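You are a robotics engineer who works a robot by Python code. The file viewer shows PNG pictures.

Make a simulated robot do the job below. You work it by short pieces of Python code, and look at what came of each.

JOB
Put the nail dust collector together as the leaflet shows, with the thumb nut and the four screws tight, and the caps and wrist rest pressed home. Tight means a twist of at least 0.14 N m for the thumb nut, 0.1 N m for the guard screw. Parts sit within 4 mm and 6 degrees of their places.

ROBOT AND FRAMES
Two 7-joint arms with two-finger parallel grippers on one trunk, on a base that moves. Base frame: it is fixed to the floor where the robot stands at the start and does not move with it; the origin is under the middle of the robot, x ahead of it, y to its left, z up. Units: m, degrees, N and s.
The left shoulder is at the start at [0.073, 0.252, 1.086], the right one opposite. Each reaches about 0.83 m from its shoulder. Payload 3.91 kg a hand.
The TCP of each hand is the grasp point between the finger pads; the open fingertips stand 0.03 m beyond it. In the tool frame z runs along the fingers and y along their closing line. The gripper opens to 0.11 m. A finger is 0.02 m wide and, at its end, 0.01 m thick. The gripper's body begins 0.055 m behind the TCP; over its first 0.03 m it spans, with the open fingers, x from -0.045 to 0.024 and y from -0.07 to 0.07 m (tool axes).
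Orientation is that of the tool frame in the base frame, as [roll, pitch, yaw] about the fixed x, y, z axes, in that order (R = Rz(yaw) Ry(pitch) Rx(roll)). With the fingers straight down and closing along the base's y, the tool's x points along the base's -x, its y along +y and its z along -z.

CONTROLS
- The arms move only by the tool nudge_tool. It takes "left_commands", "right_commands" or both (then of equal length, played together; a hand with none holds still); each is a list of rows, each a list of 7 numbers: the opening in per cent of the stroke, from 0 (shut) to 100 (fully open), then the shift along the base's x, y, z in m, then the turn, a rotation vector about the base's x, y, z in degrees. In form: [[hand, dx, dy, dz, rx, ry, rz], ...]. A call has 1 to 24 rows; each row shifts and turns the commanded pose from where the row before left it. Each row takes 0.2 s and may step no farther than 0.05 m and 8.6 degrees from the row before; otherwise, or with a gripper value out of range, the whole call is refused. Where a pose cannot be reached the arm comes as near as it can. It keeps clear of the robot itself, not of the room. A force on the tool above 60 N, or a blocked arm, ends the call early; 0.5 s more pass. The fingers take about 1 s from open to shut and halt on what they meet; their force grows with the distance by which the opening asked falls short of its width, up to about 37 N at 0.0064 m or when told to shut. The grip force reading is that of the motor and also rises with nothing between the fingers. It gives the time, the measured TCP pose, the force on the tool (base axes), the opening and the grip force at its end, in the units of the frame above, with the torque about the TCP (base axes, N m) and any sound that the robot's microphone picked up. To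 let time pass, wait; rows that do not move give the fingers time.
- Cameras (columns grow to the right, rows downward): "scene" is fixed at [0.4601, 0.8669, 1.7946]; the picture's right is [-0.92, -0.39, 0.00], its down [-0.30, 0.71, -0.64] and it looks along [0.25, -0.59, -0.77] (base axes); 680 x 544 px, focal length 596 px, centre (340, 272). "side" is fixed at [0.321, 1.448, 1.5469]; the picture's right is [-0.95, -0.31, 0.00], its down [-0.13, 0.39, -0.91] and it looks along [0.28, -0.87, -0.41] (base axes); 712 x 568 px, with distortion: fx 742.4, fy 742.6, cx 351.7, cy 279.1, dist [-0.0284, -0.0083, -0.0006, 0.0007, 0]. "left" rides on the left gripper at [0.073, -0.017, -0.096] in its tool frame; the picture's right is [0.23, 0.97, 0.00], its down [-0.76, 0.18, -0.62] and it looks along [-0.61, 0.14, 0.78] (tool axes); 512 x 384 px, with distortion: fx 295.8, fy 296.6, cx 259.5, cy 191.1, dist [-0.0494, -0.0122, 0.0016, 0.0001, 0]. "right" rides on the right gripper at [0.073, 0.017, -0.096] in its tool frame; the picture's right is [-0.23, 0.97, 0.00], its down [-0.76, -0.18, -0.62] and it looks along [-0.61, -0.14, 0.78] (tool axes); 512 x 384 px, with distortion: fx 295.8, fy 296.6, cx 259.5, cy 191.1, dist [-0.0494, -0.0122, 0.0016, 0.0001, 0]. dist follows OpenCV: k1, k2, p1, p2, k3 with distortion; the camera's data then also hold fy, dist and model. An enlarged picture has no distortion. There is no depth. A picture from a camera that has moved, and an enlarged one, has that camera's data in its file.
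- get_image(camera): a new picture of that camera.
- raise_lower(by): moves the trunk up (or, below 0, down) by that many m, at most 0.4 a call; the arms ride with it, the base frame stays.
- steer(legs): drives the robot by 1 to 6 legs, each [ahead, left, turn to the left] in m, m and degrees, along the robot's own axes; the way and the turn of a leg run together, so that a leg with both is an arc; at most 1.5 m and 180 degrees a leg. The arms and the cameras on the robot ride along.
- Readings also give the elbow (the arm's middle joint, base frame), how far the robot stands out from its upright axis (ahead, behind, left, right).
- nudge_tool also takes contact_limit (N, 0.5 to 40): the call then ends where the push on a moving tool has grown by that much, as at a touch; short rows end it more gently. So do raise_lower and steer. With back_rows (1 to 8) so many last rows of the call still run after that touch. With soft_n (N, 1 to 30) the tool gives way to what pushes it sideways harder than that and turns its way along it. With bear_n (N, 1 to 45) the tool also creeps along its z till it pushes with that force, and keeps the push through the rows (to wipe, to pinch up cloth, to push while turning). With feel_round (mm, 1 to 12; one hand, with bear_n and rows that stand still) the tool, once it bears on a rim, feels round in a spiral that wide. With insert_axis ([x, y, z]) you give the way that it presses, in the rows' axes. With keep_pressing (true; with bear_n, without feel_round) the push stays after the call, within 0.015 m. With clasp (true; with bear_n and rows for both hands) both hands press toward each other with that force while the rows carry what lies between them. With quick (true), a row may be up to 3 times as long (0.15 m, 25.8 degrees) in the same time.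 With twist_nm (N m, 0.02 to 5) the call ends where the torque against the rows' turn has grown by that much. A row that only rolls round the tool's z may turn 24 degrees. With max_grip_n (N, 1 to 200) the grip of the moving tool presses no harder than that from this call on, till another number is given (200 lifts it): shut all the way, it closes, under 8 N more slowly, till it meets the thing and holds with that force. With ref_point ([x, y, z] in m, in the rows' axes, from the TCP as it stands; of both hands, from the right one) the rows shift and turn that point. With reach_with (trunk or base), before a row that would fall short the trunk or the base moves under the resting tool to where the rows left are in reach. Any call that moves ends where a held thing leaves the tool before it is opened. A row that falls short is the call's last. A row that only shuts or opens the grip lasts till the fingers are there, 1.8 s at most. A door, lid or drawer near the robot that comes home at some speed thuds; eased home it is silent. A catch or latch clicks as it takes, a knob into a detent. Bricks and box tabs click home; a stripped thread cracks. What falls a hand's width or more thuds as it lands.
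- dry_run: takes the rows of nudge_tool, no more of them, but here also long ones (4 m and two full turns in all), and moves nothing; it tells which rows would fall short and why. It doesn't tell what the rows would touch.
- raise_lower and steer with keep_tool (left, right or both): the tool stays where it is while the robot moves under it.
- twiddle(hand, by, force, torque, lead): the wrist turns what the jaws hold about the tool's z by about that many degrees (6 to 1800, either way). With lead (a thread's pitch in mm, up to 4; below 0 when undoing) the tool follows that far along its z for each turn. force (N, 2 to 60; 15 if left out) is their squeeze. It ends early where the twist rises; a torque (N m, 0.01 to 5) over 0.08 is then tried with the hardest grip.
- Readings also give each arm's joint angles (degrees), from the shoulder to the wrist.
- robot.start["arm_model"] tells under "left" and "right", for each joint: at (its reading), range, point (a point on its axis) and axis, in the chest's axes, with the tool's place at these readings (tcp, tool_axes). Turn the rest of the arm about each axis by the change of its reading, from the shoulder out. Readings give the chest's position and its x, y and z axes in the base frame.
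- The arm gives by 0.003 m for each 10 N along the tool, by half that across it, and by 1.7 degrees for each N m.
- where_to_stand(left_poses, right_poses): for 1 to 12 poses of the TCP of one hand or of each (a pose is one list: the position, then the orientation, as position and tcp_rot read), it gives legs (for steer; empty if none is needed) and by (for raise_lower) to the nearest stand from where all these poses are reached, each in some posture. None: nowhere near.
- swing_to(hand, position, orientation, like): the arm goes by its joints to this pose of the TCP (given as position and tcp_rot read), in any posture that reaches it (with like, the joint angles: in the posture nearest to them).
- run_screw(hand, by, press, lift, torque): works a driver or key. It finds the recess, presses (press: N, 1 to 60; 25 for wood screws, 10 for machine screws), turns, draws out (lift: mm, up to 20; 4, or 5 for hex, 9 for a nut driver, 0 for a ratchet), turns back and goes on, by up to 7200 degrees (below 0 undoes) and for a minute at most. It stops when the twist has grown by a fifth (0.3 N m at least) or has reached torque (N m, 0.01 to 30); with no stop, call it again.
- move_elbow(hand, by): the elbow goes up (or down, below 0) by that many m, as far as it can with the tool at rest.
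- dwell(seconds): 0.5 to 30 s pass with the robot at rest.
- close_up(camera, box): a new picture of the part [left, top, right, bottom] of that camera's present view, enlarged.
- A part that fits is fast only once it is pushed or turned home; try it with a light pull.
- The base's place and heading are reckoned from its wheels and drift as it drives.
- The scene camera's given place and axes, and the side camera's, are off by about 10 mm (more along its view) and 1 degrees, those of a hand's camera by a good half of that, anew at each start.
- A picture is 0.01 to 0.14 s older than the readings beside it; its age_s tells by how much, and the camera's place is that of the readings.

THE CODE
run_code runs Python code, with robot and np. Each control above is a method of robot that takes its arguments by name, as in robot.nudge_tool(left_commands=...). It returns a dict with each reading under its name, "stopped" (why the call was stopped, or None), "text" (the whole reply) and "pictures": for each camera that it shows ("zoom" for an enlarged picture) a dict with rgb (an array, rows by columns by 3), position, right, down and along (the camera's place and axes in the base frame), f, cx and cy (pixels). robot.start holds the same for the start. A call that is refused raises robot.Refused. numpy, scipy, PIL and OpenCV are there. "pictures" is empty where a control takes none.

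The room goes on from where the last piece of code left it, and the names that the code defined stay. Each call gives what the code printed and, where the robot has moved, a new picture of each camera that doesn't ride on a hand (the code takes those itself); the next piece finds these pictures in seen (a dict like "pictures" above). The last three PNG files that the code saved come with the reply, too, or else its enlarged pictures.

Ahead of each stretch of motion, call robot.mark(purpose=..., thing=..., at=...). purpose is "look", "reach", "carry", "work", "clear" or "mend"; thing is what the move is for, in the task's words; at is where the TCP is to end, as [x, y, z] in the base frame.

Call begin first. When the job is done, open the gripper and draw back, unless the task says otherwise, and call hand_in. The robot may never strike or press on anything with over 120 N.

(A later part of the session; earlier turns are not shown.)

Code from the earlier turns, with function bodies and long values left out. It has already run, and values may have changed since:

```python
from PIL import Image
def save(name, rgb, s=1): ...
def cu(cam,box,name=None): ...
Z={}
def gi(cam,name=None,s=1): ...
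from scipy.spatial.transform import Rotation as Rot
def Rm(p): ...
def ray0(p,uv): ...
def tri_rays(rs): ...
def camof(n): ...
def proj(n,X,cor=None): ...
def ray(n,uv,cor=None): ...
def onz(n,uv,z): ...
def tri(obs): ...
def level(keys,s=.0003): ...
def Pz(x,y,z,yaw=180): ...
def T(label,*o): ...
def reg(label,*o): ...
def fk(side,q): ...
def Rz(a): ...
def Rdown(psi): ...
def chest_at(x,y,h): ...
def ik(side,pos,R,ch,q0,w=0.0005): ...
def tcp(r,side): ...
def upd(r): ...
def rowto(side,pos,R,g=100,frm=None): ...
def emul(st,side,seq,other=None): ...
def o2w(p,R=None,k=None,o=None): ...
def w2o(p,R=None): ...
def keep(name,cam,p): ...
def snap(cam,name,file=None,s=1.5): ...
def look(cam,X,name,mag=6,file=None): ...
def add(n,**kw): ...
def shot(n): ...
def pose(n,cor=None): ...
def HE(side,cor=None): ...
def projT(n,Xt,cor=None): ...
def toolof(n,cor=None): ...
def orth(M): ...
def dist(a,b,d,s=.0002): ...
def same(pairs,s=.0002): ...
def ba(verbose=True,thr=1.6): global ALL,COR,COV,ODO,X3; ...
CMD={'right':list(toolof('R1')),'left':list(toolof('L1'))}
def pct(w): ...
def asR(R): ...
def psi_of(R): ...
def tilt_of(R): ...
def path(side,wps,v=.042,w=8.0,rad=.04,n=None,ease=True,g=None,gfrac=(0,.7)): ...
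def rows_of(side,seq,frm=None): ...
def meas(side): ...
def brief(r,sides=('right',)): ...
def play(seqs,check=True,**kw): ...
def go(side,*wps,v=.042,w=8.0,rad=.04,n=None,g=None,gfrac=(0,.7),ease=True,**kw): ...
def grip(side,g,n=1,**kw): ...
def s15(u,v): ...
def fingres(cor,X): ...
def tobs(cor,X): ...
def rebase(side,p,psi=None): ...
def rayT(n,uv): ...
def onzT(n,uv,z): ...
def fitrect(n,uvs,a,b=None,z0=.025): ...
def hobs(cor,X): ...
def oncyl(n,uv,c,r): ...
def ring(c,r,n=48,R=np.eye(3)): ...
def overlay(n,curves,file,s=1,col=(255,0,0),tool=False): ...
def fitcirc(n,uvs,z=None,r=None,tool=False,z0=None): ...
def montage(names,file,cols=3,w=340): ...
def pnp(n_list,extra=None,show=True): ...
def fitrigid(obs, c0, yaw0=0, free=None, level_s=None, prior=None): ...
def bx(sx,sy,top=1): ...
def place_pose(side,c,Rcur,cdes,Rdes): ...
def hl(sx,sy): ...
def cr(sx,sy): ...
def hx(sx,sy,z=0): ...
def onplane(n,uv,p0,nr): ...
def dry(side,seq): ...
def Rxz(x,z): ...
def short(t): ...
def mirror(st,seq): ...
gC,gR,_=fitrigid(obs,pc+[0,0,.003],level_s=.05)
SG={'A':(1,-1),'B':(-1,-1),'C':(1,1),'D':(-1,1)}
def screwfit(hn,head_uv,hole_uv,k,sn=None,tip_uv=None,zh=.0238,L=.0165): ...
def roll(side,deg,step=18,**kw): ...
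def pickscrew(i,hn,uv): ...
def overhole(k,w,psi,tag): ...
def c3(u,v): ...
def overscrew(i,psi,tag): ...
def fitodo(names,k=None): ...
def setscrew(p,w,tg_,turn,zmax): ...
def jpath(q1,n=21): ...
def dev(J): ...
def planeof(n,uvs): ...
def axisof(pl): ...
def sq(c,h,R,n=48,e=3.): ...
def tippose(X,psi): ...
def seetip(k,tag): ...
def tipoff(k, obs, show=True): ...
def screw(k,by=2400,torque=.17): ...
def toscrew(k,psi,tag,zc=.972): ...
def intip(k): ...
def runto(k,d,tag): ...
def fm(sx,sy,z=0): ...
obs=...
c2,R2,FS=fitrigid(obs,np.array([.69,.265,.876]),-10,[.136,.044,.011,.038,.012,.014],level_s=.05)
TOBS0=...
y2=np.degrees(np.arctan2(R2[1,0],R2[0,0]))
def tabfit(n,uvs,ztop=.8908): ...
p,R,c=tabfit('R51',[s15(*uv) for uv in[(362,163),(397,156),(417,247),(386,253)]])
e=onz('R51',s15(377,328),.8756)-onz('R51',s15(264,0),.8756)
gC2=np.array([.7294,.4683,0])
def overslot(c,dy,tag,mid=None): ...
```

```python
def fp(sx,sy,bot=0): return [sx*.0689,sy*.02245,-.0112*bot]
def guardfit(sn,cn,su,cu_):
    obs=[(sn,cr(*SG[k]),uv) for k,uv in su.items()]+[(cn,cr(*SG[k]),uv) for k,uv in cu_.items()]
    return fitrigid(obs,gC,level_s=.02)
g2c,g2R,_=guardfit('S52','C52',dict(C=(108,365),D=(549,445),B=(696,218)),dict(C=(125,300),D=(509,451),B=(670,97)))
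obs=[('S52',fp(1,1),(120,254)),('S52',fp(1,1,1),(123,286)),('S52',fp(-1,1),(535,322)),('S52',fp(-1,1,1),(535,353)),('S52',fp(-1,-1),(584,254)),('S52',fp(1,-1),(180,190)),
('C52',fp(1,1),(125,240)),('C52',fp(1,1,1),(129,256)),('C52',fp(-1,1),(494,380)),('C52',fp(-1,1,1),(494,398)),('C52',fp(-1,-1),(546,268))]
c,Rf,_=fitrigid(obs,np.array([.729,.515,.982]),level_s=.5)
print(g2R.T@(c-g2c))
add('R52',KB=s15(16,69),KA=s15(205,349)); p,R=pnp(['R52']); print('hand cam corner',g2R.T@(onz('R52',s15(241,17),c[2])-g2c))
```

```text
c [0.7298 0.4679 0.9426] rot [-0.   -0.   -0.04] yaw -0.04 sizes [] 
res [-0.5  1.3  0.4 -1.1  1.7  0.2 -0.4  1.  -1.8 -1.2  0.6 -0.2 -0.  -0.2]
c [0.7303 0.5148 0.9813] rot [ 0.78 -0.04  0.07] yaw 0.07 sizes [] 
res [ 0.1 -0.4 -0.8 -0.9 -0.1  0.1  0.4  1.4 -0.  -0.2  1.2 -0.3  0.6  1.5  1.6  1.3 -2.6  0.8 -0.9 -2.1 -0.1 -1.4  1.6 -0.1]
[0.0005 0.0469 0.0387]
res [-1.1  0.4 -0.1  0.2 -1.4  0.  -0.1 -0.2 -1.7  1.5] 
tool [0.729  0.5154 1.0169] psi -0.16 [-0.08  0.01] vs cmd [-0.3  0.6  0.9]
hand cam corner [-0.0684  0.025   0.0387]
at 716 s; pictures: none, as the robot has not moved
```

```python
rebase('right',p); t=p+[-.0004,-.0006,0]
r=go('right',(t-[0,0,.002],),(t-[0,0,.0235],),v=.004,rad=.001,contact_limit=4)
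z=meas('right')[0][2]; print(z)
f1c=np.mean([X3['f1'+k] for k in 'abcd'],0); e=X3['f1a']-X3['f1d']+X3['f1b']-X3['f1c']; y1=np.degrees(np.arctan2(e[1],e[0]))-180; print(f1c,y1)
if z<.9985:
    CMD['right'][0][:2]=t[:2]
    robot.mark(purpose='clear',thing='filter',at=w2o([t[0],t[1],1.04]).tolist())
    grip('right',pct(.02))
    robot.mark(purpose='reach',thing='filter',at=w2o([f1c[0],f1c[1],.911]).tolist())
    go('right',([t[0],t[1],1.045],),([f1c[0]+.01,f1c[1]+.015,1.025],y1+6),([f1c[0],f1c[1],.935],y1),rad=.03,g=pct(.025))
    snap('right','R53','a.png');look('side',gC,'S53',mag=4.5,file='b.png');look('scene',gC,'C53',mag=4,file='c.png')
```

```text
right t 718.0 p [0.7286 0.5151 0.9951] d [0. 0. 0.] psi -0.0 tilt [-0.2  0.1] w 0.0111 gf 24.5 F [0.7, -0.5, 1.0] T [-0.01, 0.02, -0.04] q [133, 14, -91, 72, -79, 95, -108]
  >> right joints allow a turn about the tool's z of: [300.0, -60.0] | stopped in row 8 (right hand): the force on the tool changed by as much as was asked; the commanded pose now lies on the row's line, as far along as the tool got
0.9951
[0.547  0.2356 0.8765] -98.34527311352721
right t 718.9 p [0.7286 0.5151 0.995 ] d [-0.   0.3 -0.1] psi 0.2 tilt [-0.1  0.1] w 0.02 gf 0.2 F [0.5, 0.1, 0.2] T [-0.02, -0.02, -0.03] q [133, 14, -91, 72, -79, 96, -108]
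  >> left_mean force: [0.0, -0.03, 0.11] | right_mean force: [0.06, 0.07, 0.07] | right joints allow a turn about the tool's z of: [300.0, -60.0]
right t 722.7 p [0.5476 0.2352 0.9348] d [ 0.6 -0.3 -0.2] psi -98.0 tilt [-0.1 -0.1] w 0.0253 gf 0.0 F [0.9, -0.2, -0.2] T [0.02, 0.0, -0.01] q [140, 72, -100, 141, -80, 90, 0]
  >> right joints allow a turn about the tool's z of: [170.0, -170.0]
at 723 s; pictures: scene, side, a.png, b.png, c.png
```

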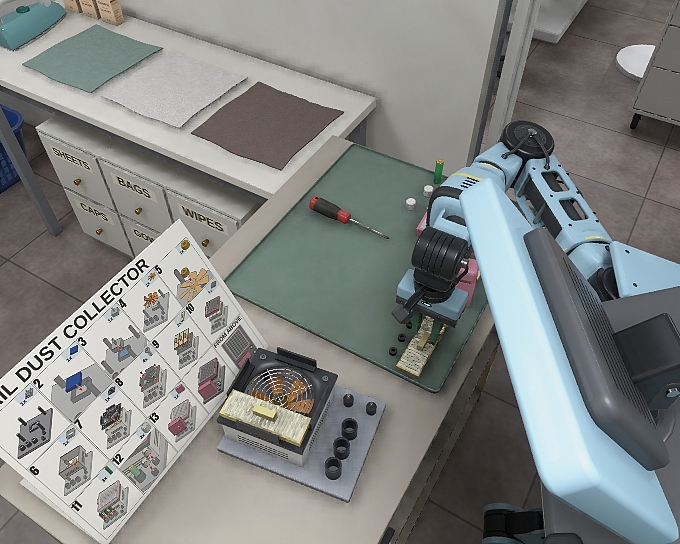

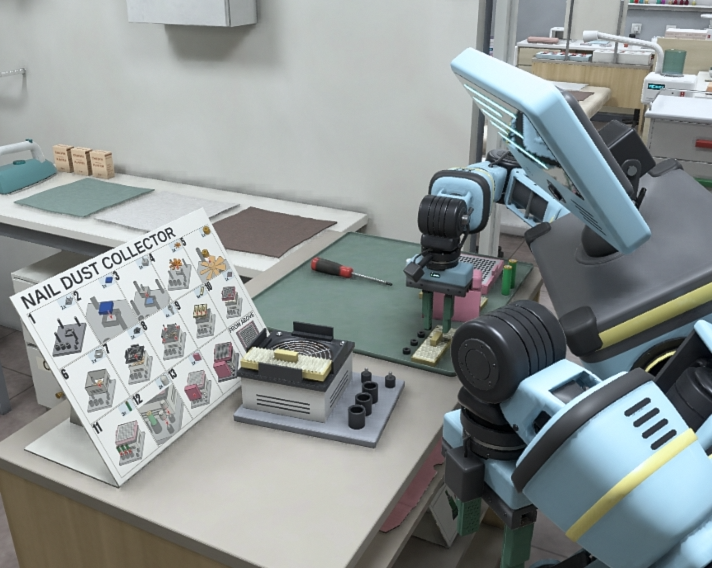

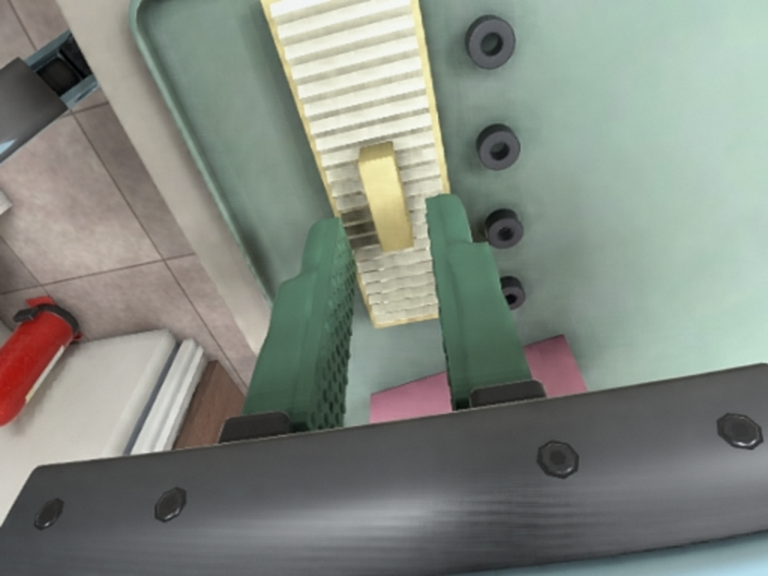

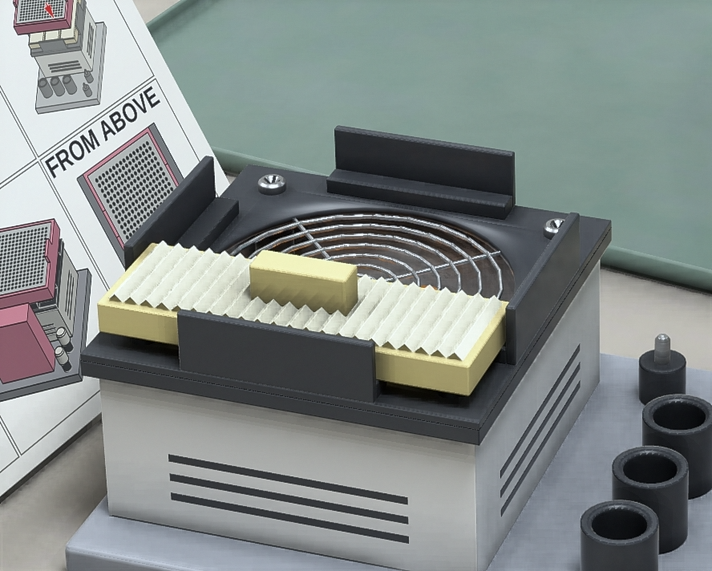

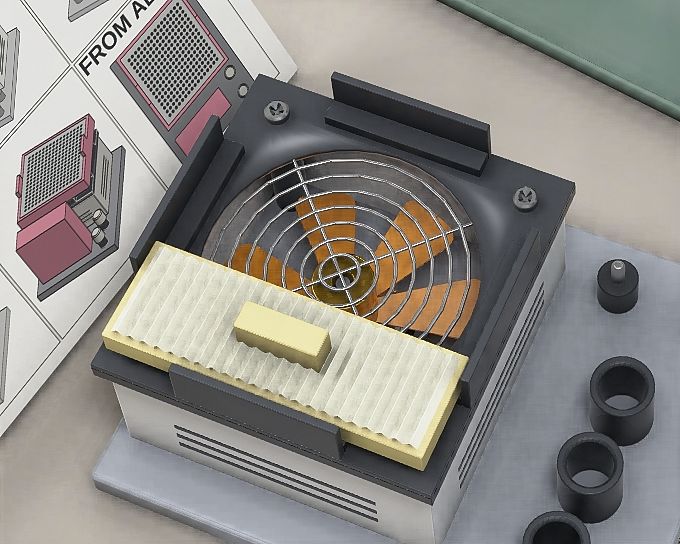

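```python
import inspect
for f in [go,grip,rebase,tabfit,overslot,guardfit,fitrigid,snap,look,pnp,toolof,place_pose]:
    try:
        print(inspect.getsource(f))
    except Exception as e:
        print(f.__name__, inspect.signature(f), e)
```

```text
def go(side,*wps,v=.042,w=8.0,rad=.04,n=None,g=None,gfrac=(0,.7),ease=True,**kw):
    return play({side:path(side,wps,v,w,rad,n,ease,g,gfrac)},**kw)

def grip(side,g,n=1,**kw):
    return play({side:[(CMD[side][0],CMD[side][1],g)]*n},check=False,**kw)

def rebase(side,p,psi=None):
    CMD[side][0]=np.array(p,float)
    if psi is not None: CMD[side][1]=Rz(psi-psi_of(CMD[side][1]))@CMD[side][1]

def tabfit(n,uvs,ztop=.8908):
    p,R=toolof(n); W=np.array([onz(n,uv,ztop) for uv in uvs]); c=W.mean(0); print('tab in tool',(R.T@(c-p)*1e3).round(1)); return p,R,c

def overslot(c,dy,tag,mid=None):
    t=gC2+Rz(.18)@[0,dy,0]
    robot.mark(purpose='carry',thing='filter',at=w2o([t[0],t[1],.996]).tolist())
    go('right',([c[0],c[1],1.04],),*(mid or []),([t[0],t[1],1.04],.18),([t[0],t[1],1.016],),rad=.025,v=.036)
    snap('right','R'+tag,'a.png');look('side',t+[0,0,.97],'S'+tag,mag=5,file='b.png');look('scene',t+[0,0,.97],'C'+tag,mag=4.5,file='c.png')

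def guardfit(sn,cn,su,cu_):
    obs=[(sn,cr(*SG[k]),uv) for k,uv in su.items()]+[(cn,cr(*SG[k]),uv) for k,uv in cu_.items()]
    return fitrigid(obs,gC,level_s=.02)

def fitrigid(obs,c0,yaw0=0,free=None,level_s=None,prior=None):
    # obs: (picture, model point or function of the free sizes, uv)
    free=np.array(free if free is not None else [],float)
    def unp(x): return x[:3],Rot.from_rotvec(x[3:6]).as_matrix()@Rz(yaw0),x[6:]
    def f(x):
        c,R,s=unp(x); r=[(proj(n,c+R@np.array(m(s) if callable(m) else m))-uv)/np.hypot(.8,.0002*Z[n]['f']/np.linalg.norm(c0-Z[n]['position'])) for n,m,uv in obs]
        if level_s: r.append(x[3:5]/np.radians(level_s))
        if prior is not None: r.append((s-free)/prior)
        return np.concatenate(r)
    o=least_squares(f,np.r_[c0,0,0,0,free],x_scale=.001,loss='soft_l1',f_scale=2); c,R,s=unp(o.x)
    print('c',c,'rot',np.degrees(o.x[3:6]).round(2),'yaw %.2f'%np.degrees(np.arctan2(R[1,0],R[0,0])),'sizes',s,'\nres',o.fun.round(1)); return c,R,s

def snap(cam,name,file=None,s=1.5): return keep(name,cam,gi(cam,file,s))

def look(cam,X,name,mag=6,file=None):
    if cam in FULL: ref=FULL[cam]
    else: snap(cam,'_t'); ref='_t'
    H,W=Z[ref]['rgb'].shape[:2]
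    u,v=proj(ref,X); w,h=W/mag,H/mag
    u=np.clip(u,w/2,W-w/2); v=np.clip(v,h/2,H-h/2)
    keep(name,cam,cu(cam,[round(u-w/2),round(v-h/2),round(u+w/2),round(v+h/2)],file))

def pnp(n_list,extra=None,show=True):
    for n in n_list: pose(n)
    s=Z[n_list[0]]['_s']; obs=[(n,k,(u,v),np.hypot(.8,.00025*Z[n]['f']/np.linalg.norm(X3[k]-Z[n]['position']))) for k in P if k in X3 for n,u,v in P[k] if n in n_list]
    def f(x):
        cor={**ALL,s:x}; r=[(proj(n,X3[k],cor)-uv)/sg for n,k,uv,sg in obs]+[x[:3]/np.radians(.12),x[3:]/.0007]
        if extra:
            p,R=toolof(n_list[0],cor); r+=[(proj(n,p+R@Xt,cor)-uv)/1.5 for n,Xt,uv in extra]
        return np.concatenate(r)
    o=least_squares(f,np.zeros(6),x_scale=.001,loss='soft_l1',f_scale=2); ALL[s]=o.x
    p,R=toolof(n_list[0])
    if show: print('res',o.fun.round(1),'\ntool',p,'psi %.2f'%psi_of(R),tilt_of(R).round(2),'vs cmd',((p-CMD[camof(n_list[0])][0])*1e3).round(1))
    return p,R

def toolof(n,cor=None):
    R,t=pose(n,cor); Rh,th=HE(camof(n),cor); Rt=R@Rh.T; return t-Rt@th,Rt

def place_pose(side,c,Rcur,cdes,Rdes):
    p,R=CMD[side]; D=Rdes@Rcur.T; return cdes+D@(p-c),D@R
at 723 s; pictures: none, as the robot has not moved
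```

```python
snap('right','R53b','a.png')
print(CMD['right'][0],psi_of(CMD['right'][1]),CMD['right'][2], y1)
p,R,c=tabfit('R53',[s15(*uv) for uv in [(359,163),(394,156),(414,247),(383,253)]]); print(p,c)
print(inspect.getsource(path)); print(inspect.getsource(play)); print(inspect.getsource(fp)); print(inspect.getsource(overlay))
```

```text
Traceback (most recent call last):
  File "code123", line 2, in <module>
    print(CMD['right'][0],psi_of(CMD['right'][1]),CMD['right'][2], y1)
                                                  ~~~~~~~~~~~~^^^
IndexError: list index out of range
at 723 s; pictures: a.png
```

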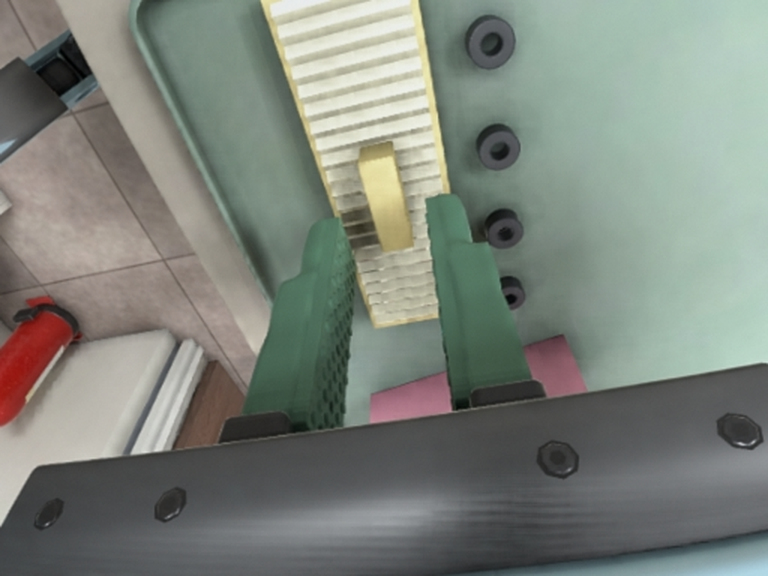

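```python
print(CMD['right'], y1)
p,R,c=tabfit('R53',[s15(*uv) for uv in [(359,163),(394,156),(414,247),(383,253)]]); print(p,c,psi_of(R))
print(SG)
```

```text
[array([0.547 , 0.2356, 0.935 ]), array([[ 0.1451,  0.9894,  0.    ],
       [ 0.9894, -0.1451,  0.    ],
       [ 0.    ,  0.    , -1.    ]])] -98.34527311352721
tab in tool [ 1.9  0.1 42.8]
[0.5474 0.2341 0.9336] [0.5477 0.2358 0.8908] -97.95594576434556
{'A': (1, -1), 'B': (-1, -1), 'C': (1, 1), 'D': (-1, 1)}
at 723 s; pictures: none, as the robot has not moved
```

```python
rebase('right',p)
go('right',([c[0],c[1],.922],),([c[0],c[1],.9105],),v=.014,g=pct(.022))
r=grip('right',0,max_grip_n=25)
overslot(c,0.0,'54')
```

```text
right t 723.5 p [0.5465 0.2367 0.9132] d [-1.2  0.9  2.7] psi -98.0 tilt [-0.1 -0.1] w 0.0225 gf 0.0 F [0.2, 0.3, 0.1] T [0.0, -0.01, -0.01] q [136, 72, -102, 142, -85, 88, 1]
  >> right joints allow a turn about the tool's z of: [170.0, -170.0]
right t 724.3 p [0.5464 0.2367 0.9133] d [-1.3  0.9  2.8] psi -98.0 tilt [-0.1  0. ] w 0.0109 gf 24.6 F [-0.2, 0.7, -0.8] T [0.0, 0.01, 0.02] q [136, 72, -102, 142, -85, 88, 1]
  >> left_mean force: [-0.04, 0.15, 0.05] | right_mean force: [-0.39, 0.17, -0.04] | right joints allow a turn about the tool's z of: [170.0, -170.0]
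right t 728.3 p [0.7289 0.4698 1.018 ] d [-0.5  1.5  2. ] psi 0.5 tilt [-0.2  0.1] w 0.0109 gf 24.2 F [0.3, 0.0, 0.0] T [-0.03, 0.02, -0.01] q [134, 21, -88, 78, -80, 99, -109]
  >> right joints allow a turn about the tool's z of: [300.0, -60.0]
at 728 s; pictures: scene, side, a.png, b.png, c.png
```

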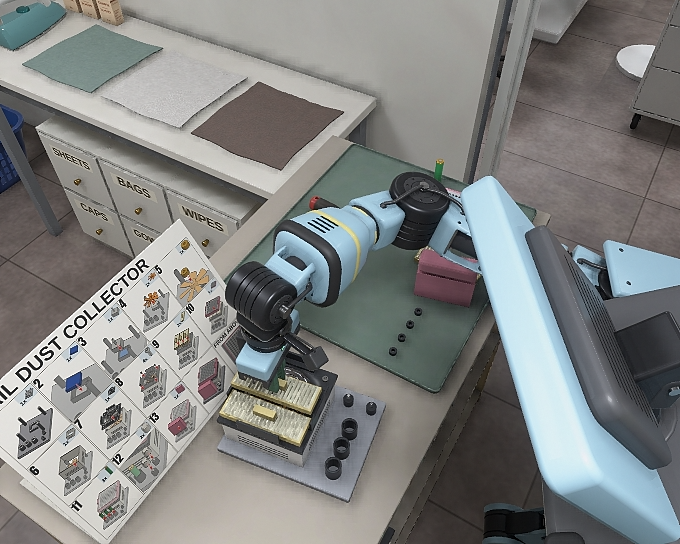

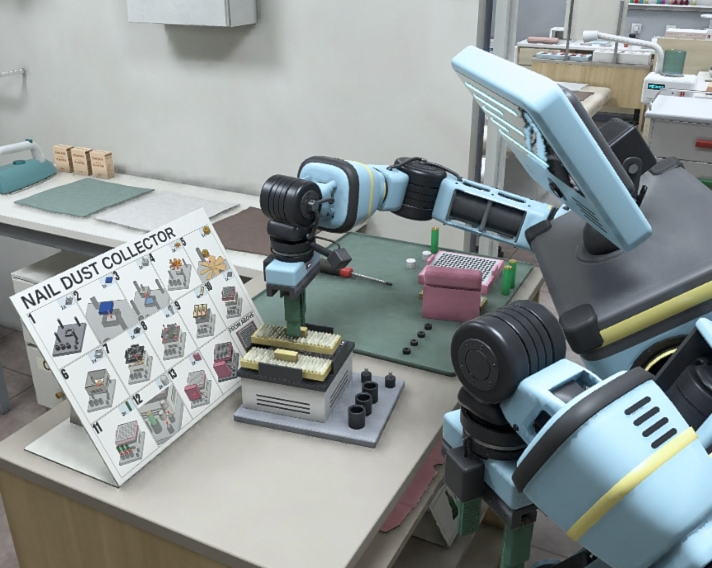

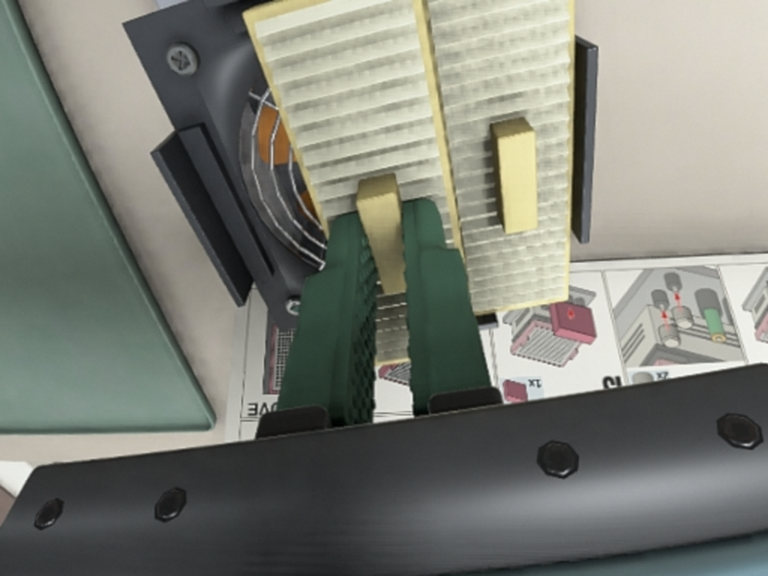

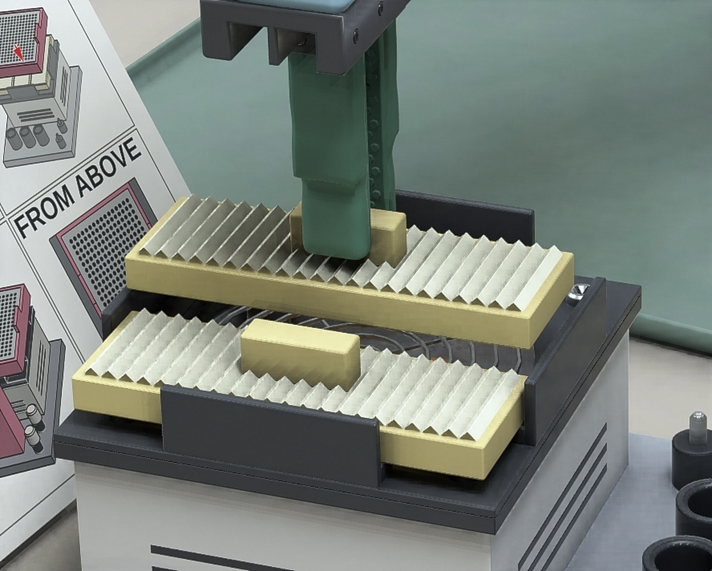

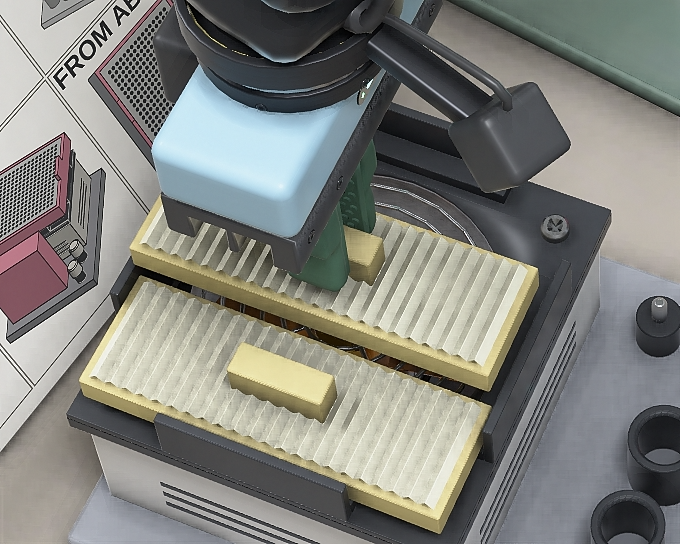

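```python
obs=[('S54',fp(1,1),(125,258)),('S54',fp(1,1,1),(126,286)),('S54',fp(-1,1),(528,319)),('S54',fp(-1,1,1),(528,348)),('S54',fp(-1,-1),(574,253)),
('C54',fp(1,1),(130,247)),('C54',fp(1,1,1),(133,263)),('C54',fp(-1,1),(488,375)),('C54',fp(-1,1,1),(488,391)),('C54',fp(-1,-1),(539,268))]
c2,R2,_=fitrigid(obs,np.array([.729,.468,.983]))
obs=[('S54',fp(1,1),(72,377)),('S54',fp(1,1,1),(74,407)),('S54',fp(-1,1),(484,449)),('S54',fp(-1,1,1),(484,480)),('S54',fp(-1,-1),(527,376)),
('C54',fp(1,1),(79,380)),('C54',fp(1,1,1),(83,395)),('C54',fp(-1,1),(440,519)),('C54',fp(-1,1,1),(441,534)),('C54',fp(-1,-1),(490,405))]
c1,R1,_=fitrigid(obs,np.array([.729,.515,.961]))
g_=guardfit('S54','C54',{'A':(0,0)} if 0 else {'B':(642,287),'C':(55,435),'D':(495,516)},{'B':(612,209),'C':(67,414)})
print(gC2)
```

```text
c [0.731  0.4693 0.981 ] rot [0.5  0.2  0.36] yaw 0.37 sizes [] 
res [-0.1 -1.5  0.9  1.1  0.4 -1.2  0.9  1.2 -0.5  0.3 -0.7 -0.2  0.8  0.1 -1.   0.4  0.4  0.1 -1.3 -0.5]
c [0.73   0.514  0.9609] rot [-0.6  -0.44  0.14] yaw 0.14 sizes [] 
res [-0.7 -0.4 -0.5  0.2 -0.5  0.   0.1  0.3  4.8  0.1 -0.5  0.5  0.5  0.1 -1.3  0.2 -0.5 -1.   1.8 -0.3]
c [0.73   0.4673 0.9413] rot [-0.   -0.    0.06] yaw 0.06 sizes [] 
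res [ 0.7  0.6 -1.8  1.4  0.2 -2.5  0.2  0.1  0.4 -0.2 -0.1 -0.1]
[0.7294 0.4683 0.    ]
at 728 s; pictures: none, as the robot has not moved
```

```python
pd,Rd=place_pose('right',c2,R2,np.array([.7299,.4675,c2[2]]),Rot.from_rotvec(np.radians([.3,.1,.12])).as_matrix())
print(pd,psi_of(Rd))
go('right',(pd+[0,0,-.003],Rd),(pd+[0,0,-.0235],Rd),v=.005,contact_limit=4)
look('side',gC2+[0,0,.97],'S55',mag=5,file='b.png');look('scene',gC2+[0,0,.97],'C55',mag=4.5,file='c.png')
```

```text
[0.7282 0.4666 1.016 ] -0.06445759846216563
right t 730.3 p [0.7289 0.469  0.9976] d [0. 0. 0.] psi -0.0 tilt [-0.  -0.2] w 0.0109 gf 23.9 F [0.3, 0.3, 0.6] T [0.01, -0.01, -0.03] q [133, 21, -90, 80, -80, 96, -107]
  >> right joints allow a turn about the tool's z of: [300.0, -60.0] | stopped in row 7 (right hand): the force on the tool changed by as much as was asked; the commanded pose now lies on the row's line, as far along as the tool got
at 730 s; pictures: scene, side, b.png, c.png
```

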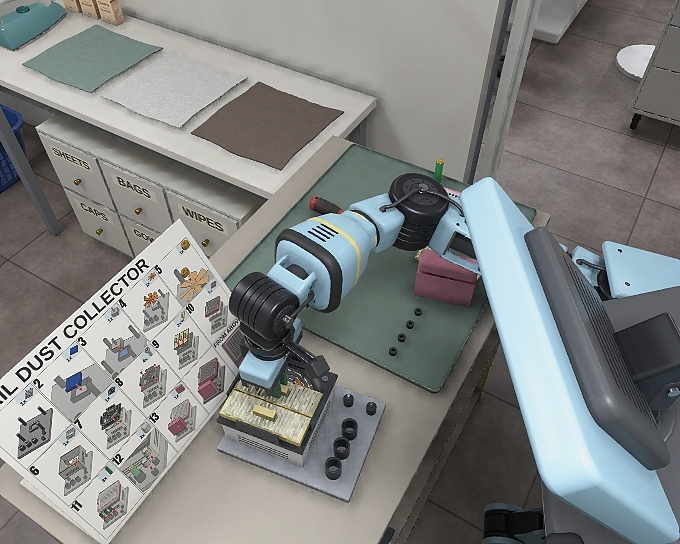

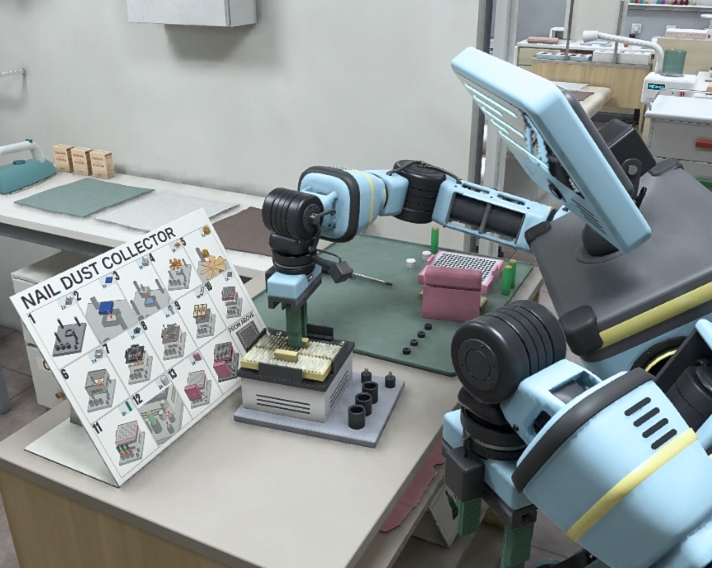

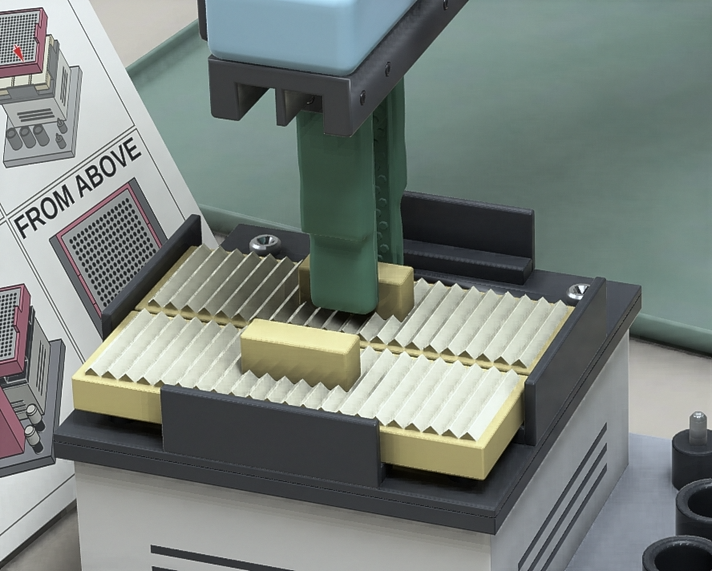

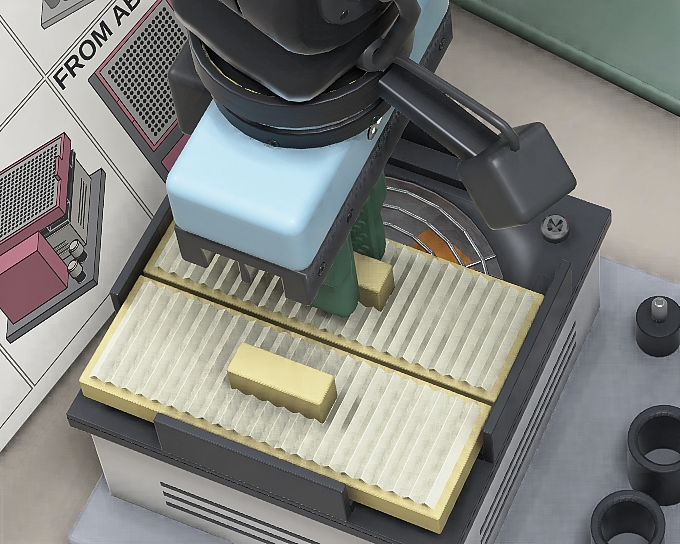

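```python
print([k for k in Z.keys()])
for n,f in [('R0_b','a.png'),('R11','b.png'),('sc_3','c.png')]:
    im=Image.fromarray(Z[n]['rgb'].astype(np.uint8)); s=1.5 if im.width<600 else 1
    im.resize((int(im.width*s),int(im.height*s)),Image.LANCZOS).save(f)
    print(n,proj(n,np.array([.55,.02,.89])))
```

```text
['sc_base', 'sd_base', 'sc_1', 'sc_2', 'sc_3', 'sc_4', 'sd_1', 'sd_2', 'sd_3', 'L0_a', 'L0_b', 'L0_c', 'R0_a', 'R0_b', 'R0_c', 'sc0', 'sd0', 'L0', 'R0', 'sc_k', 'sd_k', 'a1', 'a2', 'a3', 'a4', 'g1', 'g2', 'f1', 'f2', 'f3', 'A_scr', 'B_scr', 'A_fil1', 'B_fil1', 'A_fil2', 'B_fil2', 'A_wr', 'B_wr', 'A_gr', 'B_gr', 'A_bat12', 'B_bat12', 'A_caps', 'B_caps', 'A_hou', 'B_hou', 'A_drv', 'B_drv', 'A_tubes', 'B_tubes', 'A_fan', 'B_fan', 'Fl0', 'Fl1', 'Fr0', 'Fr1', 'L1', 'R1', 's1', 'R1_a', 'R1_b', 'R1_c', 'R1_d', 'L1_a', 'L1_b', 'R2', '_t', 'R2_a', 'S2', 'R3_a', 'S3', 'R4', 'R4_a', 'S4', 'S5', 'R5_a', 'R6', 'R6_a', 'S6', 'R7', 'R7_a', 'S7', 'R7_b', 'R7_c', 'R8', 'R8_a', 'S8', 'S8m', 'C8m', 'C8', 'R9', 'R9_a', 'S9', 'C9', 'R9_b', 'R9_c', 'R10', 'R11', 'R11_a', 'S11m', 'C11m', 'R12_a', 'R13', 'R13_a', 'S13', 'C13', 'R13_b', 'R13_c', 'S14', 'R14', 'S15', 'R15', 'R16', 'S16', 'S16m', 'R17', 'S17', 'C17', 'R18', 'S18', 'C18', 'S19', 'C19', 'R20', 'C20', 'S20', 'R21', 'S21', 'C21', 'R22', 'S22', 'C22', 'R22_b', 'R23', 'R23_a', 'S23', 'C23g', 'S23g', 'R24_a', 'R25', 'R25_a', 'S25', 'C25', 'R26_a', 'S26', 'R27', 'R27_a', 'S27', 'C27', 'R28', 'S28', 'C28', 'R29', 'S29', 'R30', 'S30', 'C30', 'R31', 'L31', 'S31', 'R31_a', 'R31_b', 'L31_a', 'R32', 'R32_a', 'S32', 'R32_b', 'S32b', 'R33', 'S33', 'C33', 'R34', 'S34', 'C34', 'R35', 'L36', 'R36', 'L36_a', 'L36_b', 'R36_a', 'L37', 'R37', 'L37_a', 'L37_b', 'L38', 'R38', 'L38_a', 'R38_a', 'R38_b', 'L38_b', 'L39', 'R39', 'S39', 'L40', 'R40',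 'S40', 'L41', 'R41', 'S41', 'L42', 'R42', 'S42', 'S42b', 'L43', 'R43', 'S43', 'L44', 'R44', 'S44', 'L45', 'R45', 'S45', 'L46', 'R46', 'S46', 'L47', 'R47', 'S47', 'R48', 'L48_a', 'R48_a', 'S49', 'C49', 'S49g', 'R50', 'L50', 'S50', 'C50', 'S50f', 'R50_a', 'R50_b', 'C50f', 'C50g', 'S50g', 'R51', 'R52', 'S52', 'C52', 'R53', 'S53', 'C53', 'R53b', 'R54', 'S54', 'C54', 'S55', 'C55']
R0_b [164.1618 142.5808]
R11 [ 63.7422 161.7519]
sc_3 [308.4875 324.3176]
at 730 s; pictures: a.png, b.png, c.png
```

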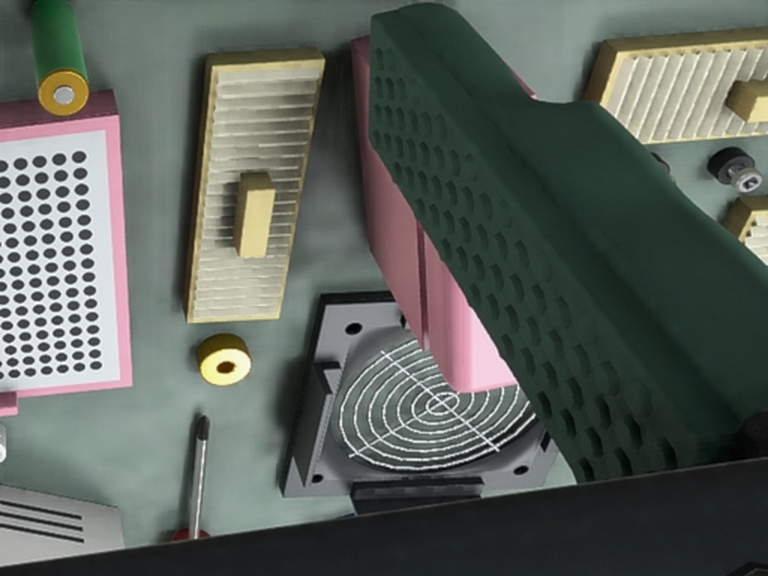

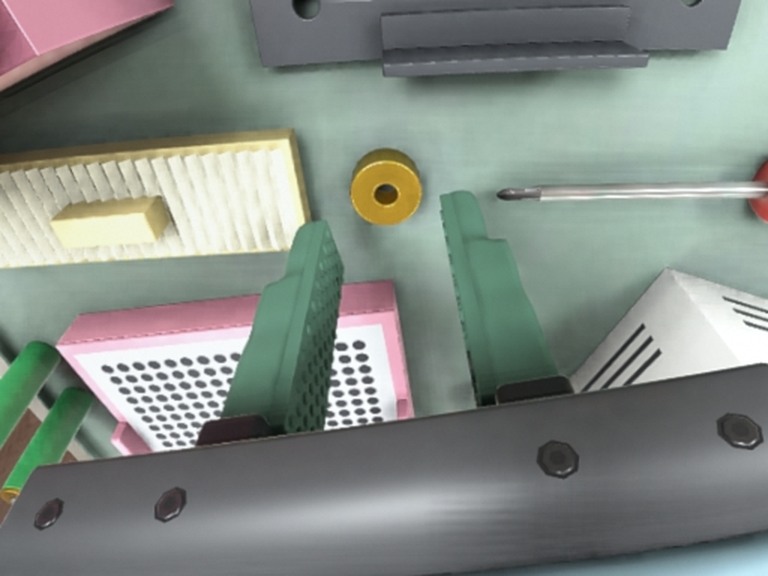

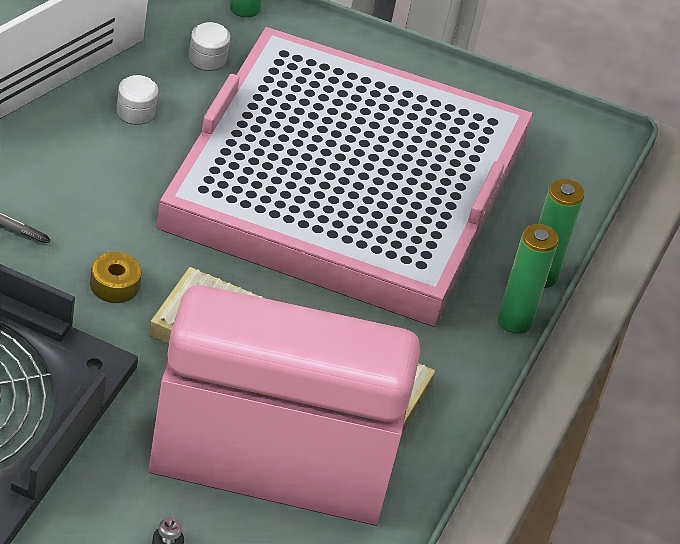

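```python
W=np.array([onz('R0_b',s15(*uv),.876) for uv in [(208,66),(325,59),(279,319),(189,321)]]);print(W,W.mean(0))
print(np.degrees(np.arctan2(*((W[2]+W[3]-W[0]-W[1])[[1,0]]))))
W2=np.array([onz('R0_b',s15(*uv),.8908) for uv in [(246,190),(274,188),(266,256),(240,257)]]);print(W2.mean(0))
W3=np.array([onz('R11',s15(*uv),.8908) for uv in [(50,222),(146,213),(155,241),(64,247)]]);print(W3.mean(0))
for uv in [(191,267),(151,320),(435,371)]: print(onz('sc_3',uv,.876))
# wrist rest
for uv in [(149,471),(378,524)]: print('wr bottom',onz('sc_3',uv,.8648))
for uv in [(185,286),(415,331)]: print('wr top back',onz('sc_3',uv,.965))
print(onz('R0_b',s15(352,40),.8648), onz('R11',s15(172,6),.8648))
```

```text
[[ 0.4839  0.0118  0.876 ]
 [ 0.4917  0.0573  0.876 ]
 [ 0.6279  0.0341  0.876 ]
 [ 0.6188 -0.0086  0.876 ]] [0.5556 0.0236 0.876 ]
-9.131878836456828
[0.5555 0.0237 0.8908]
[0.5564 0.0241 0.8908]
[ 0.619  -0.0095  0.876 ]
[0.6273 0.0339 0.876 ]
[0.484  0.0144 0.876 ]
wr bottom [0.6006 0.1203 0.8648]
wr bottom [0.4878 0.1108 0.8648]
wr top back [0.6026 0.0871 0.965 ]
wr top back [0.4955 0.0752 0.965 ]
[0.4921 0.0711 0.8648] [0.6039 0.08   0.8648]
at 730 s; pictures: none, as the robot has not moved
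```

```python
p0=CMD['right'][0].copy()
robot.mark(purpose='clear',thing='filter',at=w2o(p0+[0,0,.04]).tolist())
grip('right',pct(.02))
f3=np.array([.556,.024]); y3=-99.1
robot.mark(purpose='reach',thing='filter',at=w2o([f3[0],f3[1],.9105]).tolist())
go('right',([p0[0],p0[1],1.04],),([f3[0],f3[1],1.04],y3),([f3[0],f3[1],.937],),rad=.025,g=pct(.05),gfrac=(.25,.7))
snap('right','R56','a.png')
look('side',[f3[0],f3[1],.95],'S56',mag=5,file='b.png');look('scene',[f3[0],f3[1],.93],'C56',mag=4.5,file='c.png')
```

```text
right t 730.8 p [0.7288 0.469  0.9975] d [-0.1 -0.  -0.1] psi -0.0 tilt [-0.  -0.2] w 0.02 gf 0.1 F [0.3, -0.5, 0.8] T [0.01, -0.01, -0.02] q [133, 21, -90, 80, -80, 96, -107]
  >> left_mean force: [0.24, 0.15, 0.05] | right_mean force: [0.0, 0.16, 0.37] | right joints allow a turn about the tool's z of: [300.0, -60.0]
right t 735.4 p [0.5558 0.0249 0.9366] d [-0.2  0.9 -0.4] psi -98.8 tilt [-0.2 -0.2] w 0.0499 gf 0.0 F [0.1, 0.5, -0.4] T [0.0, -0.02, 0.02] q [118, 107, -79, 129, -84, 96, -45]
  >> right joints allow a turn about the tool's z of: [210.0, -120.0]
at 735 s; pictures: scene, side, a.png, b.png, c.png
```

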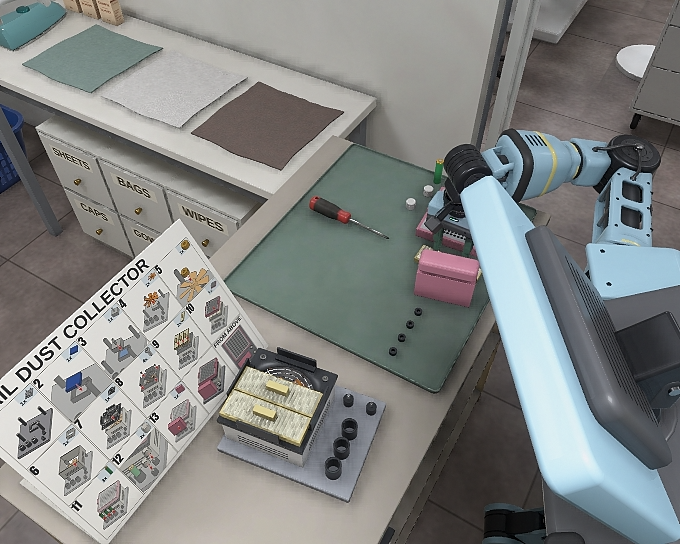

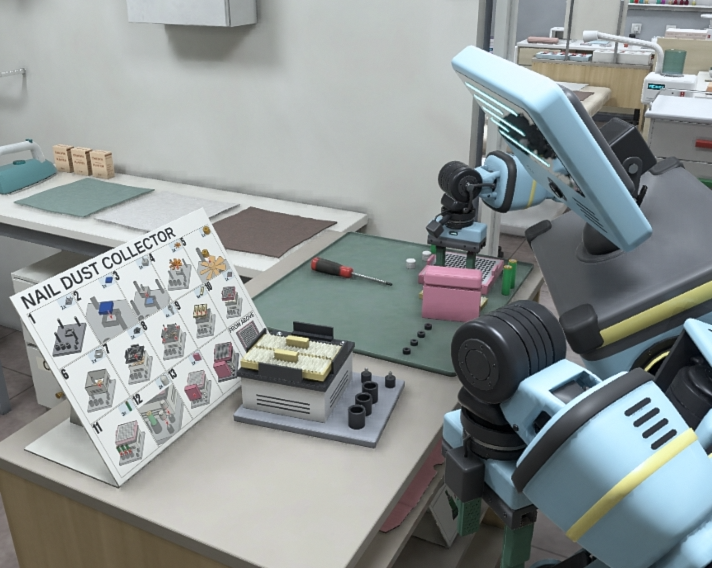

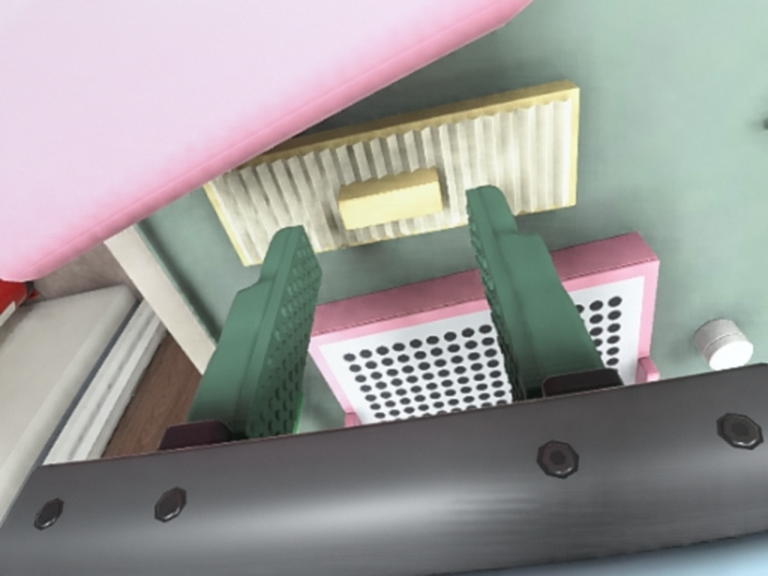

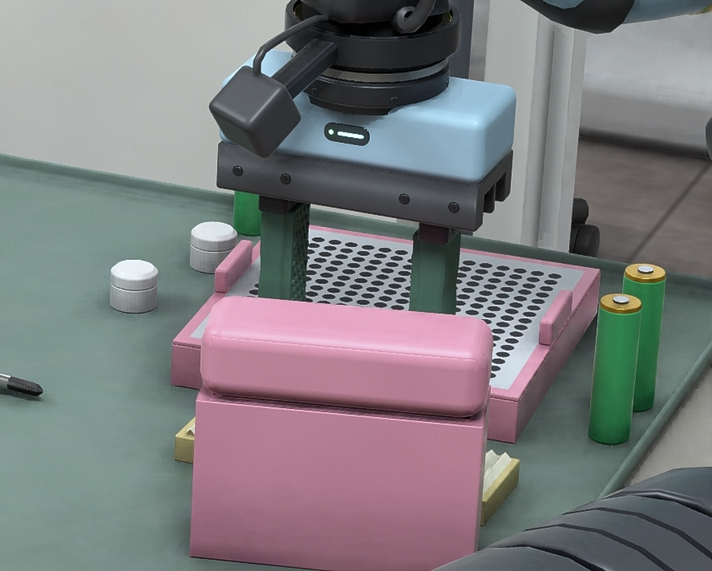

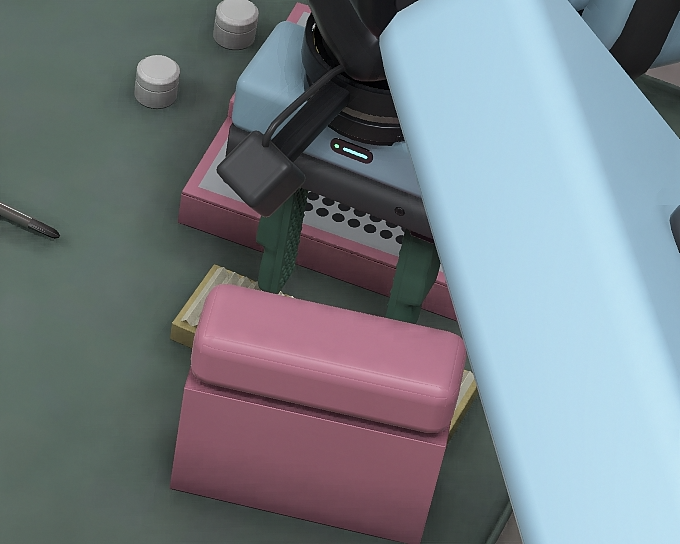

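```python
p,R,c=tabfit('R56',[s15(*uv) for uv in [(339,202),(440,180),(442,210),(346,230)]]); print(p,c,psi_of(R))
W=np.array([onz('R56',s15(*uv),.876) for uv in [(579,88),(576,205),(245,265)]]);print(W, (W[0]+W[2])/2, np.degrees(np.arctan2(*(W[1]-W[2])[[1,0]])))
assert np.linalg.norm(c[:2]-p[:2])<.005
rebase('right',p)
r=go('right',([c[0],c[1],.924],),([c[0],c[1],.9105],),v=.014,g=pct(.046))
r=grip('right',0,max_grip_n=25)
snap('right','R57','a.png')
```

```text
tab in tool [ 0.4  0.8 46.5]
[0.5559 0.0234 0.9373] [0.5566 0.0234 0.8908] -98.85033557983765
[[ 0.6278  0.0336  0.876 ]
 [ 0.6208 -0.0107  0.876 ]
 [ 0.4852  0.0132  0.876 ]] [0.5565 0.0234 0.876 ] -9.962632087773597
right t 736.2 p [0.5561 0.0242 0.9095] d [-0.5  0.8 -1. ] psi -98.8 tilt [-0.2 -0.2] w 0.0461 gf 0.0 F [-0.2, 0.2, -1.0] T [0.03, 0.03, 0.02] q [115, 108, -82, 130, -87, 91, -46]
  >> right joints allow a turn about the tool's z of: [210.0, -120.0]
right t 737.1 p [0.5562 0.0242 0.9096] d [-0.4  0.8 -0.9] psi -98.8 tilt [-0.2 -0.2] w 0.0351 gf 21.9 F [-0.1, -0.4, 0.7] T [0.0, -0.04, -0.04] q [115, 108, -82, 130, -87, 91, -46]
  >> left_mean force: [0.4, -0.14, 0.1] | right_mean force: [-0.11, 0.24, -0.04] | right joints allow a turn about the tool's z of: [210.0, -120.0]
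at 737 s; pictures: scene, side, a.png
```

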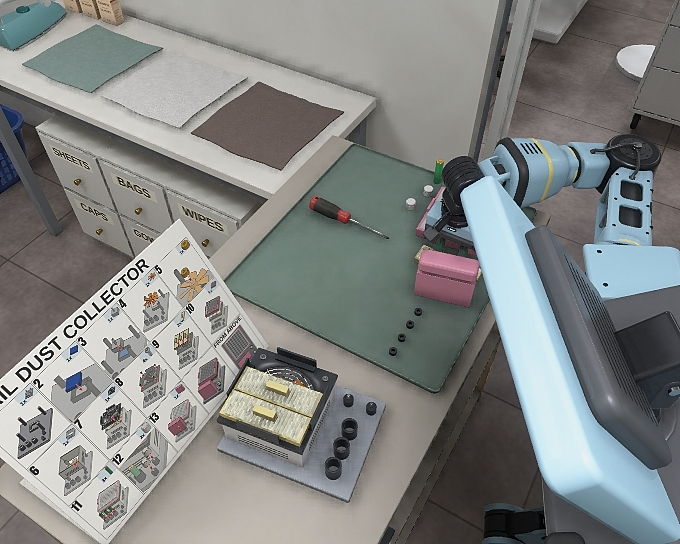

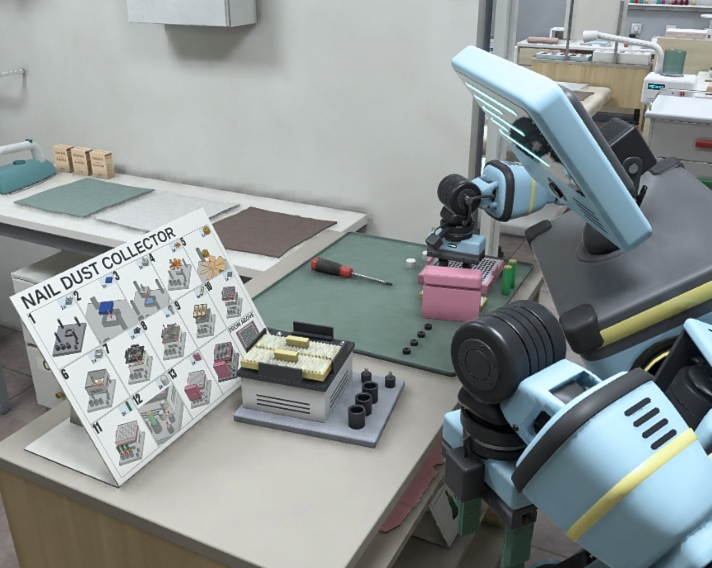

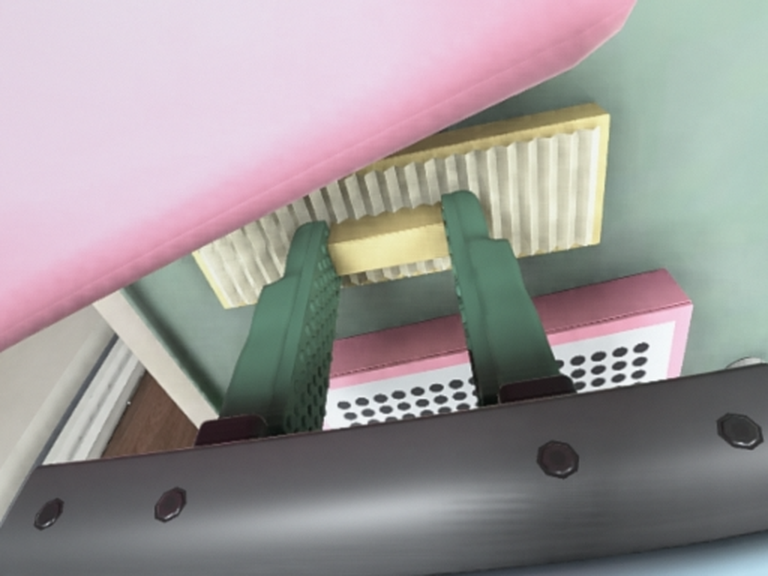

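```python
t=gC2+Rz(.18)@[0,-.0465,0]
robot.mark(purpose='carry',thing='filter',at=w2o([t[0],t[1],.996]).tolist())
go('right',([c[0],c[1],1.045],),([t[0]-.0005,t[1]-.001,1.045],-90),([t[0]-.0005,t[1]-.001,1.016],),rad=.02,v=.036)
snap('right','R58','a.png');look('side',t+[0,0,.97],'S58',mag=5,file='b.png');look('scene',t+[0,0,.97],'C58',mag=4.5,file='c.png')
```

```text
right t 741.1 p [0.7274 0.4202 1.0171] d [-1.7 -0.6  1.1] psi -90.0 tilt [ 0.1 -0.3] w 0.0349 gf 21.4 F [0.8, -0.8, 0.3] T [0.0, -0.03, 0.01] q [133, 29, -87, 86, -80, 100, -18]
  >> right joints allow a turn about the tool's z of: [190.0, -150.0]
at 741 s; pictures: scene, side, a.png, b.png, c.png
```

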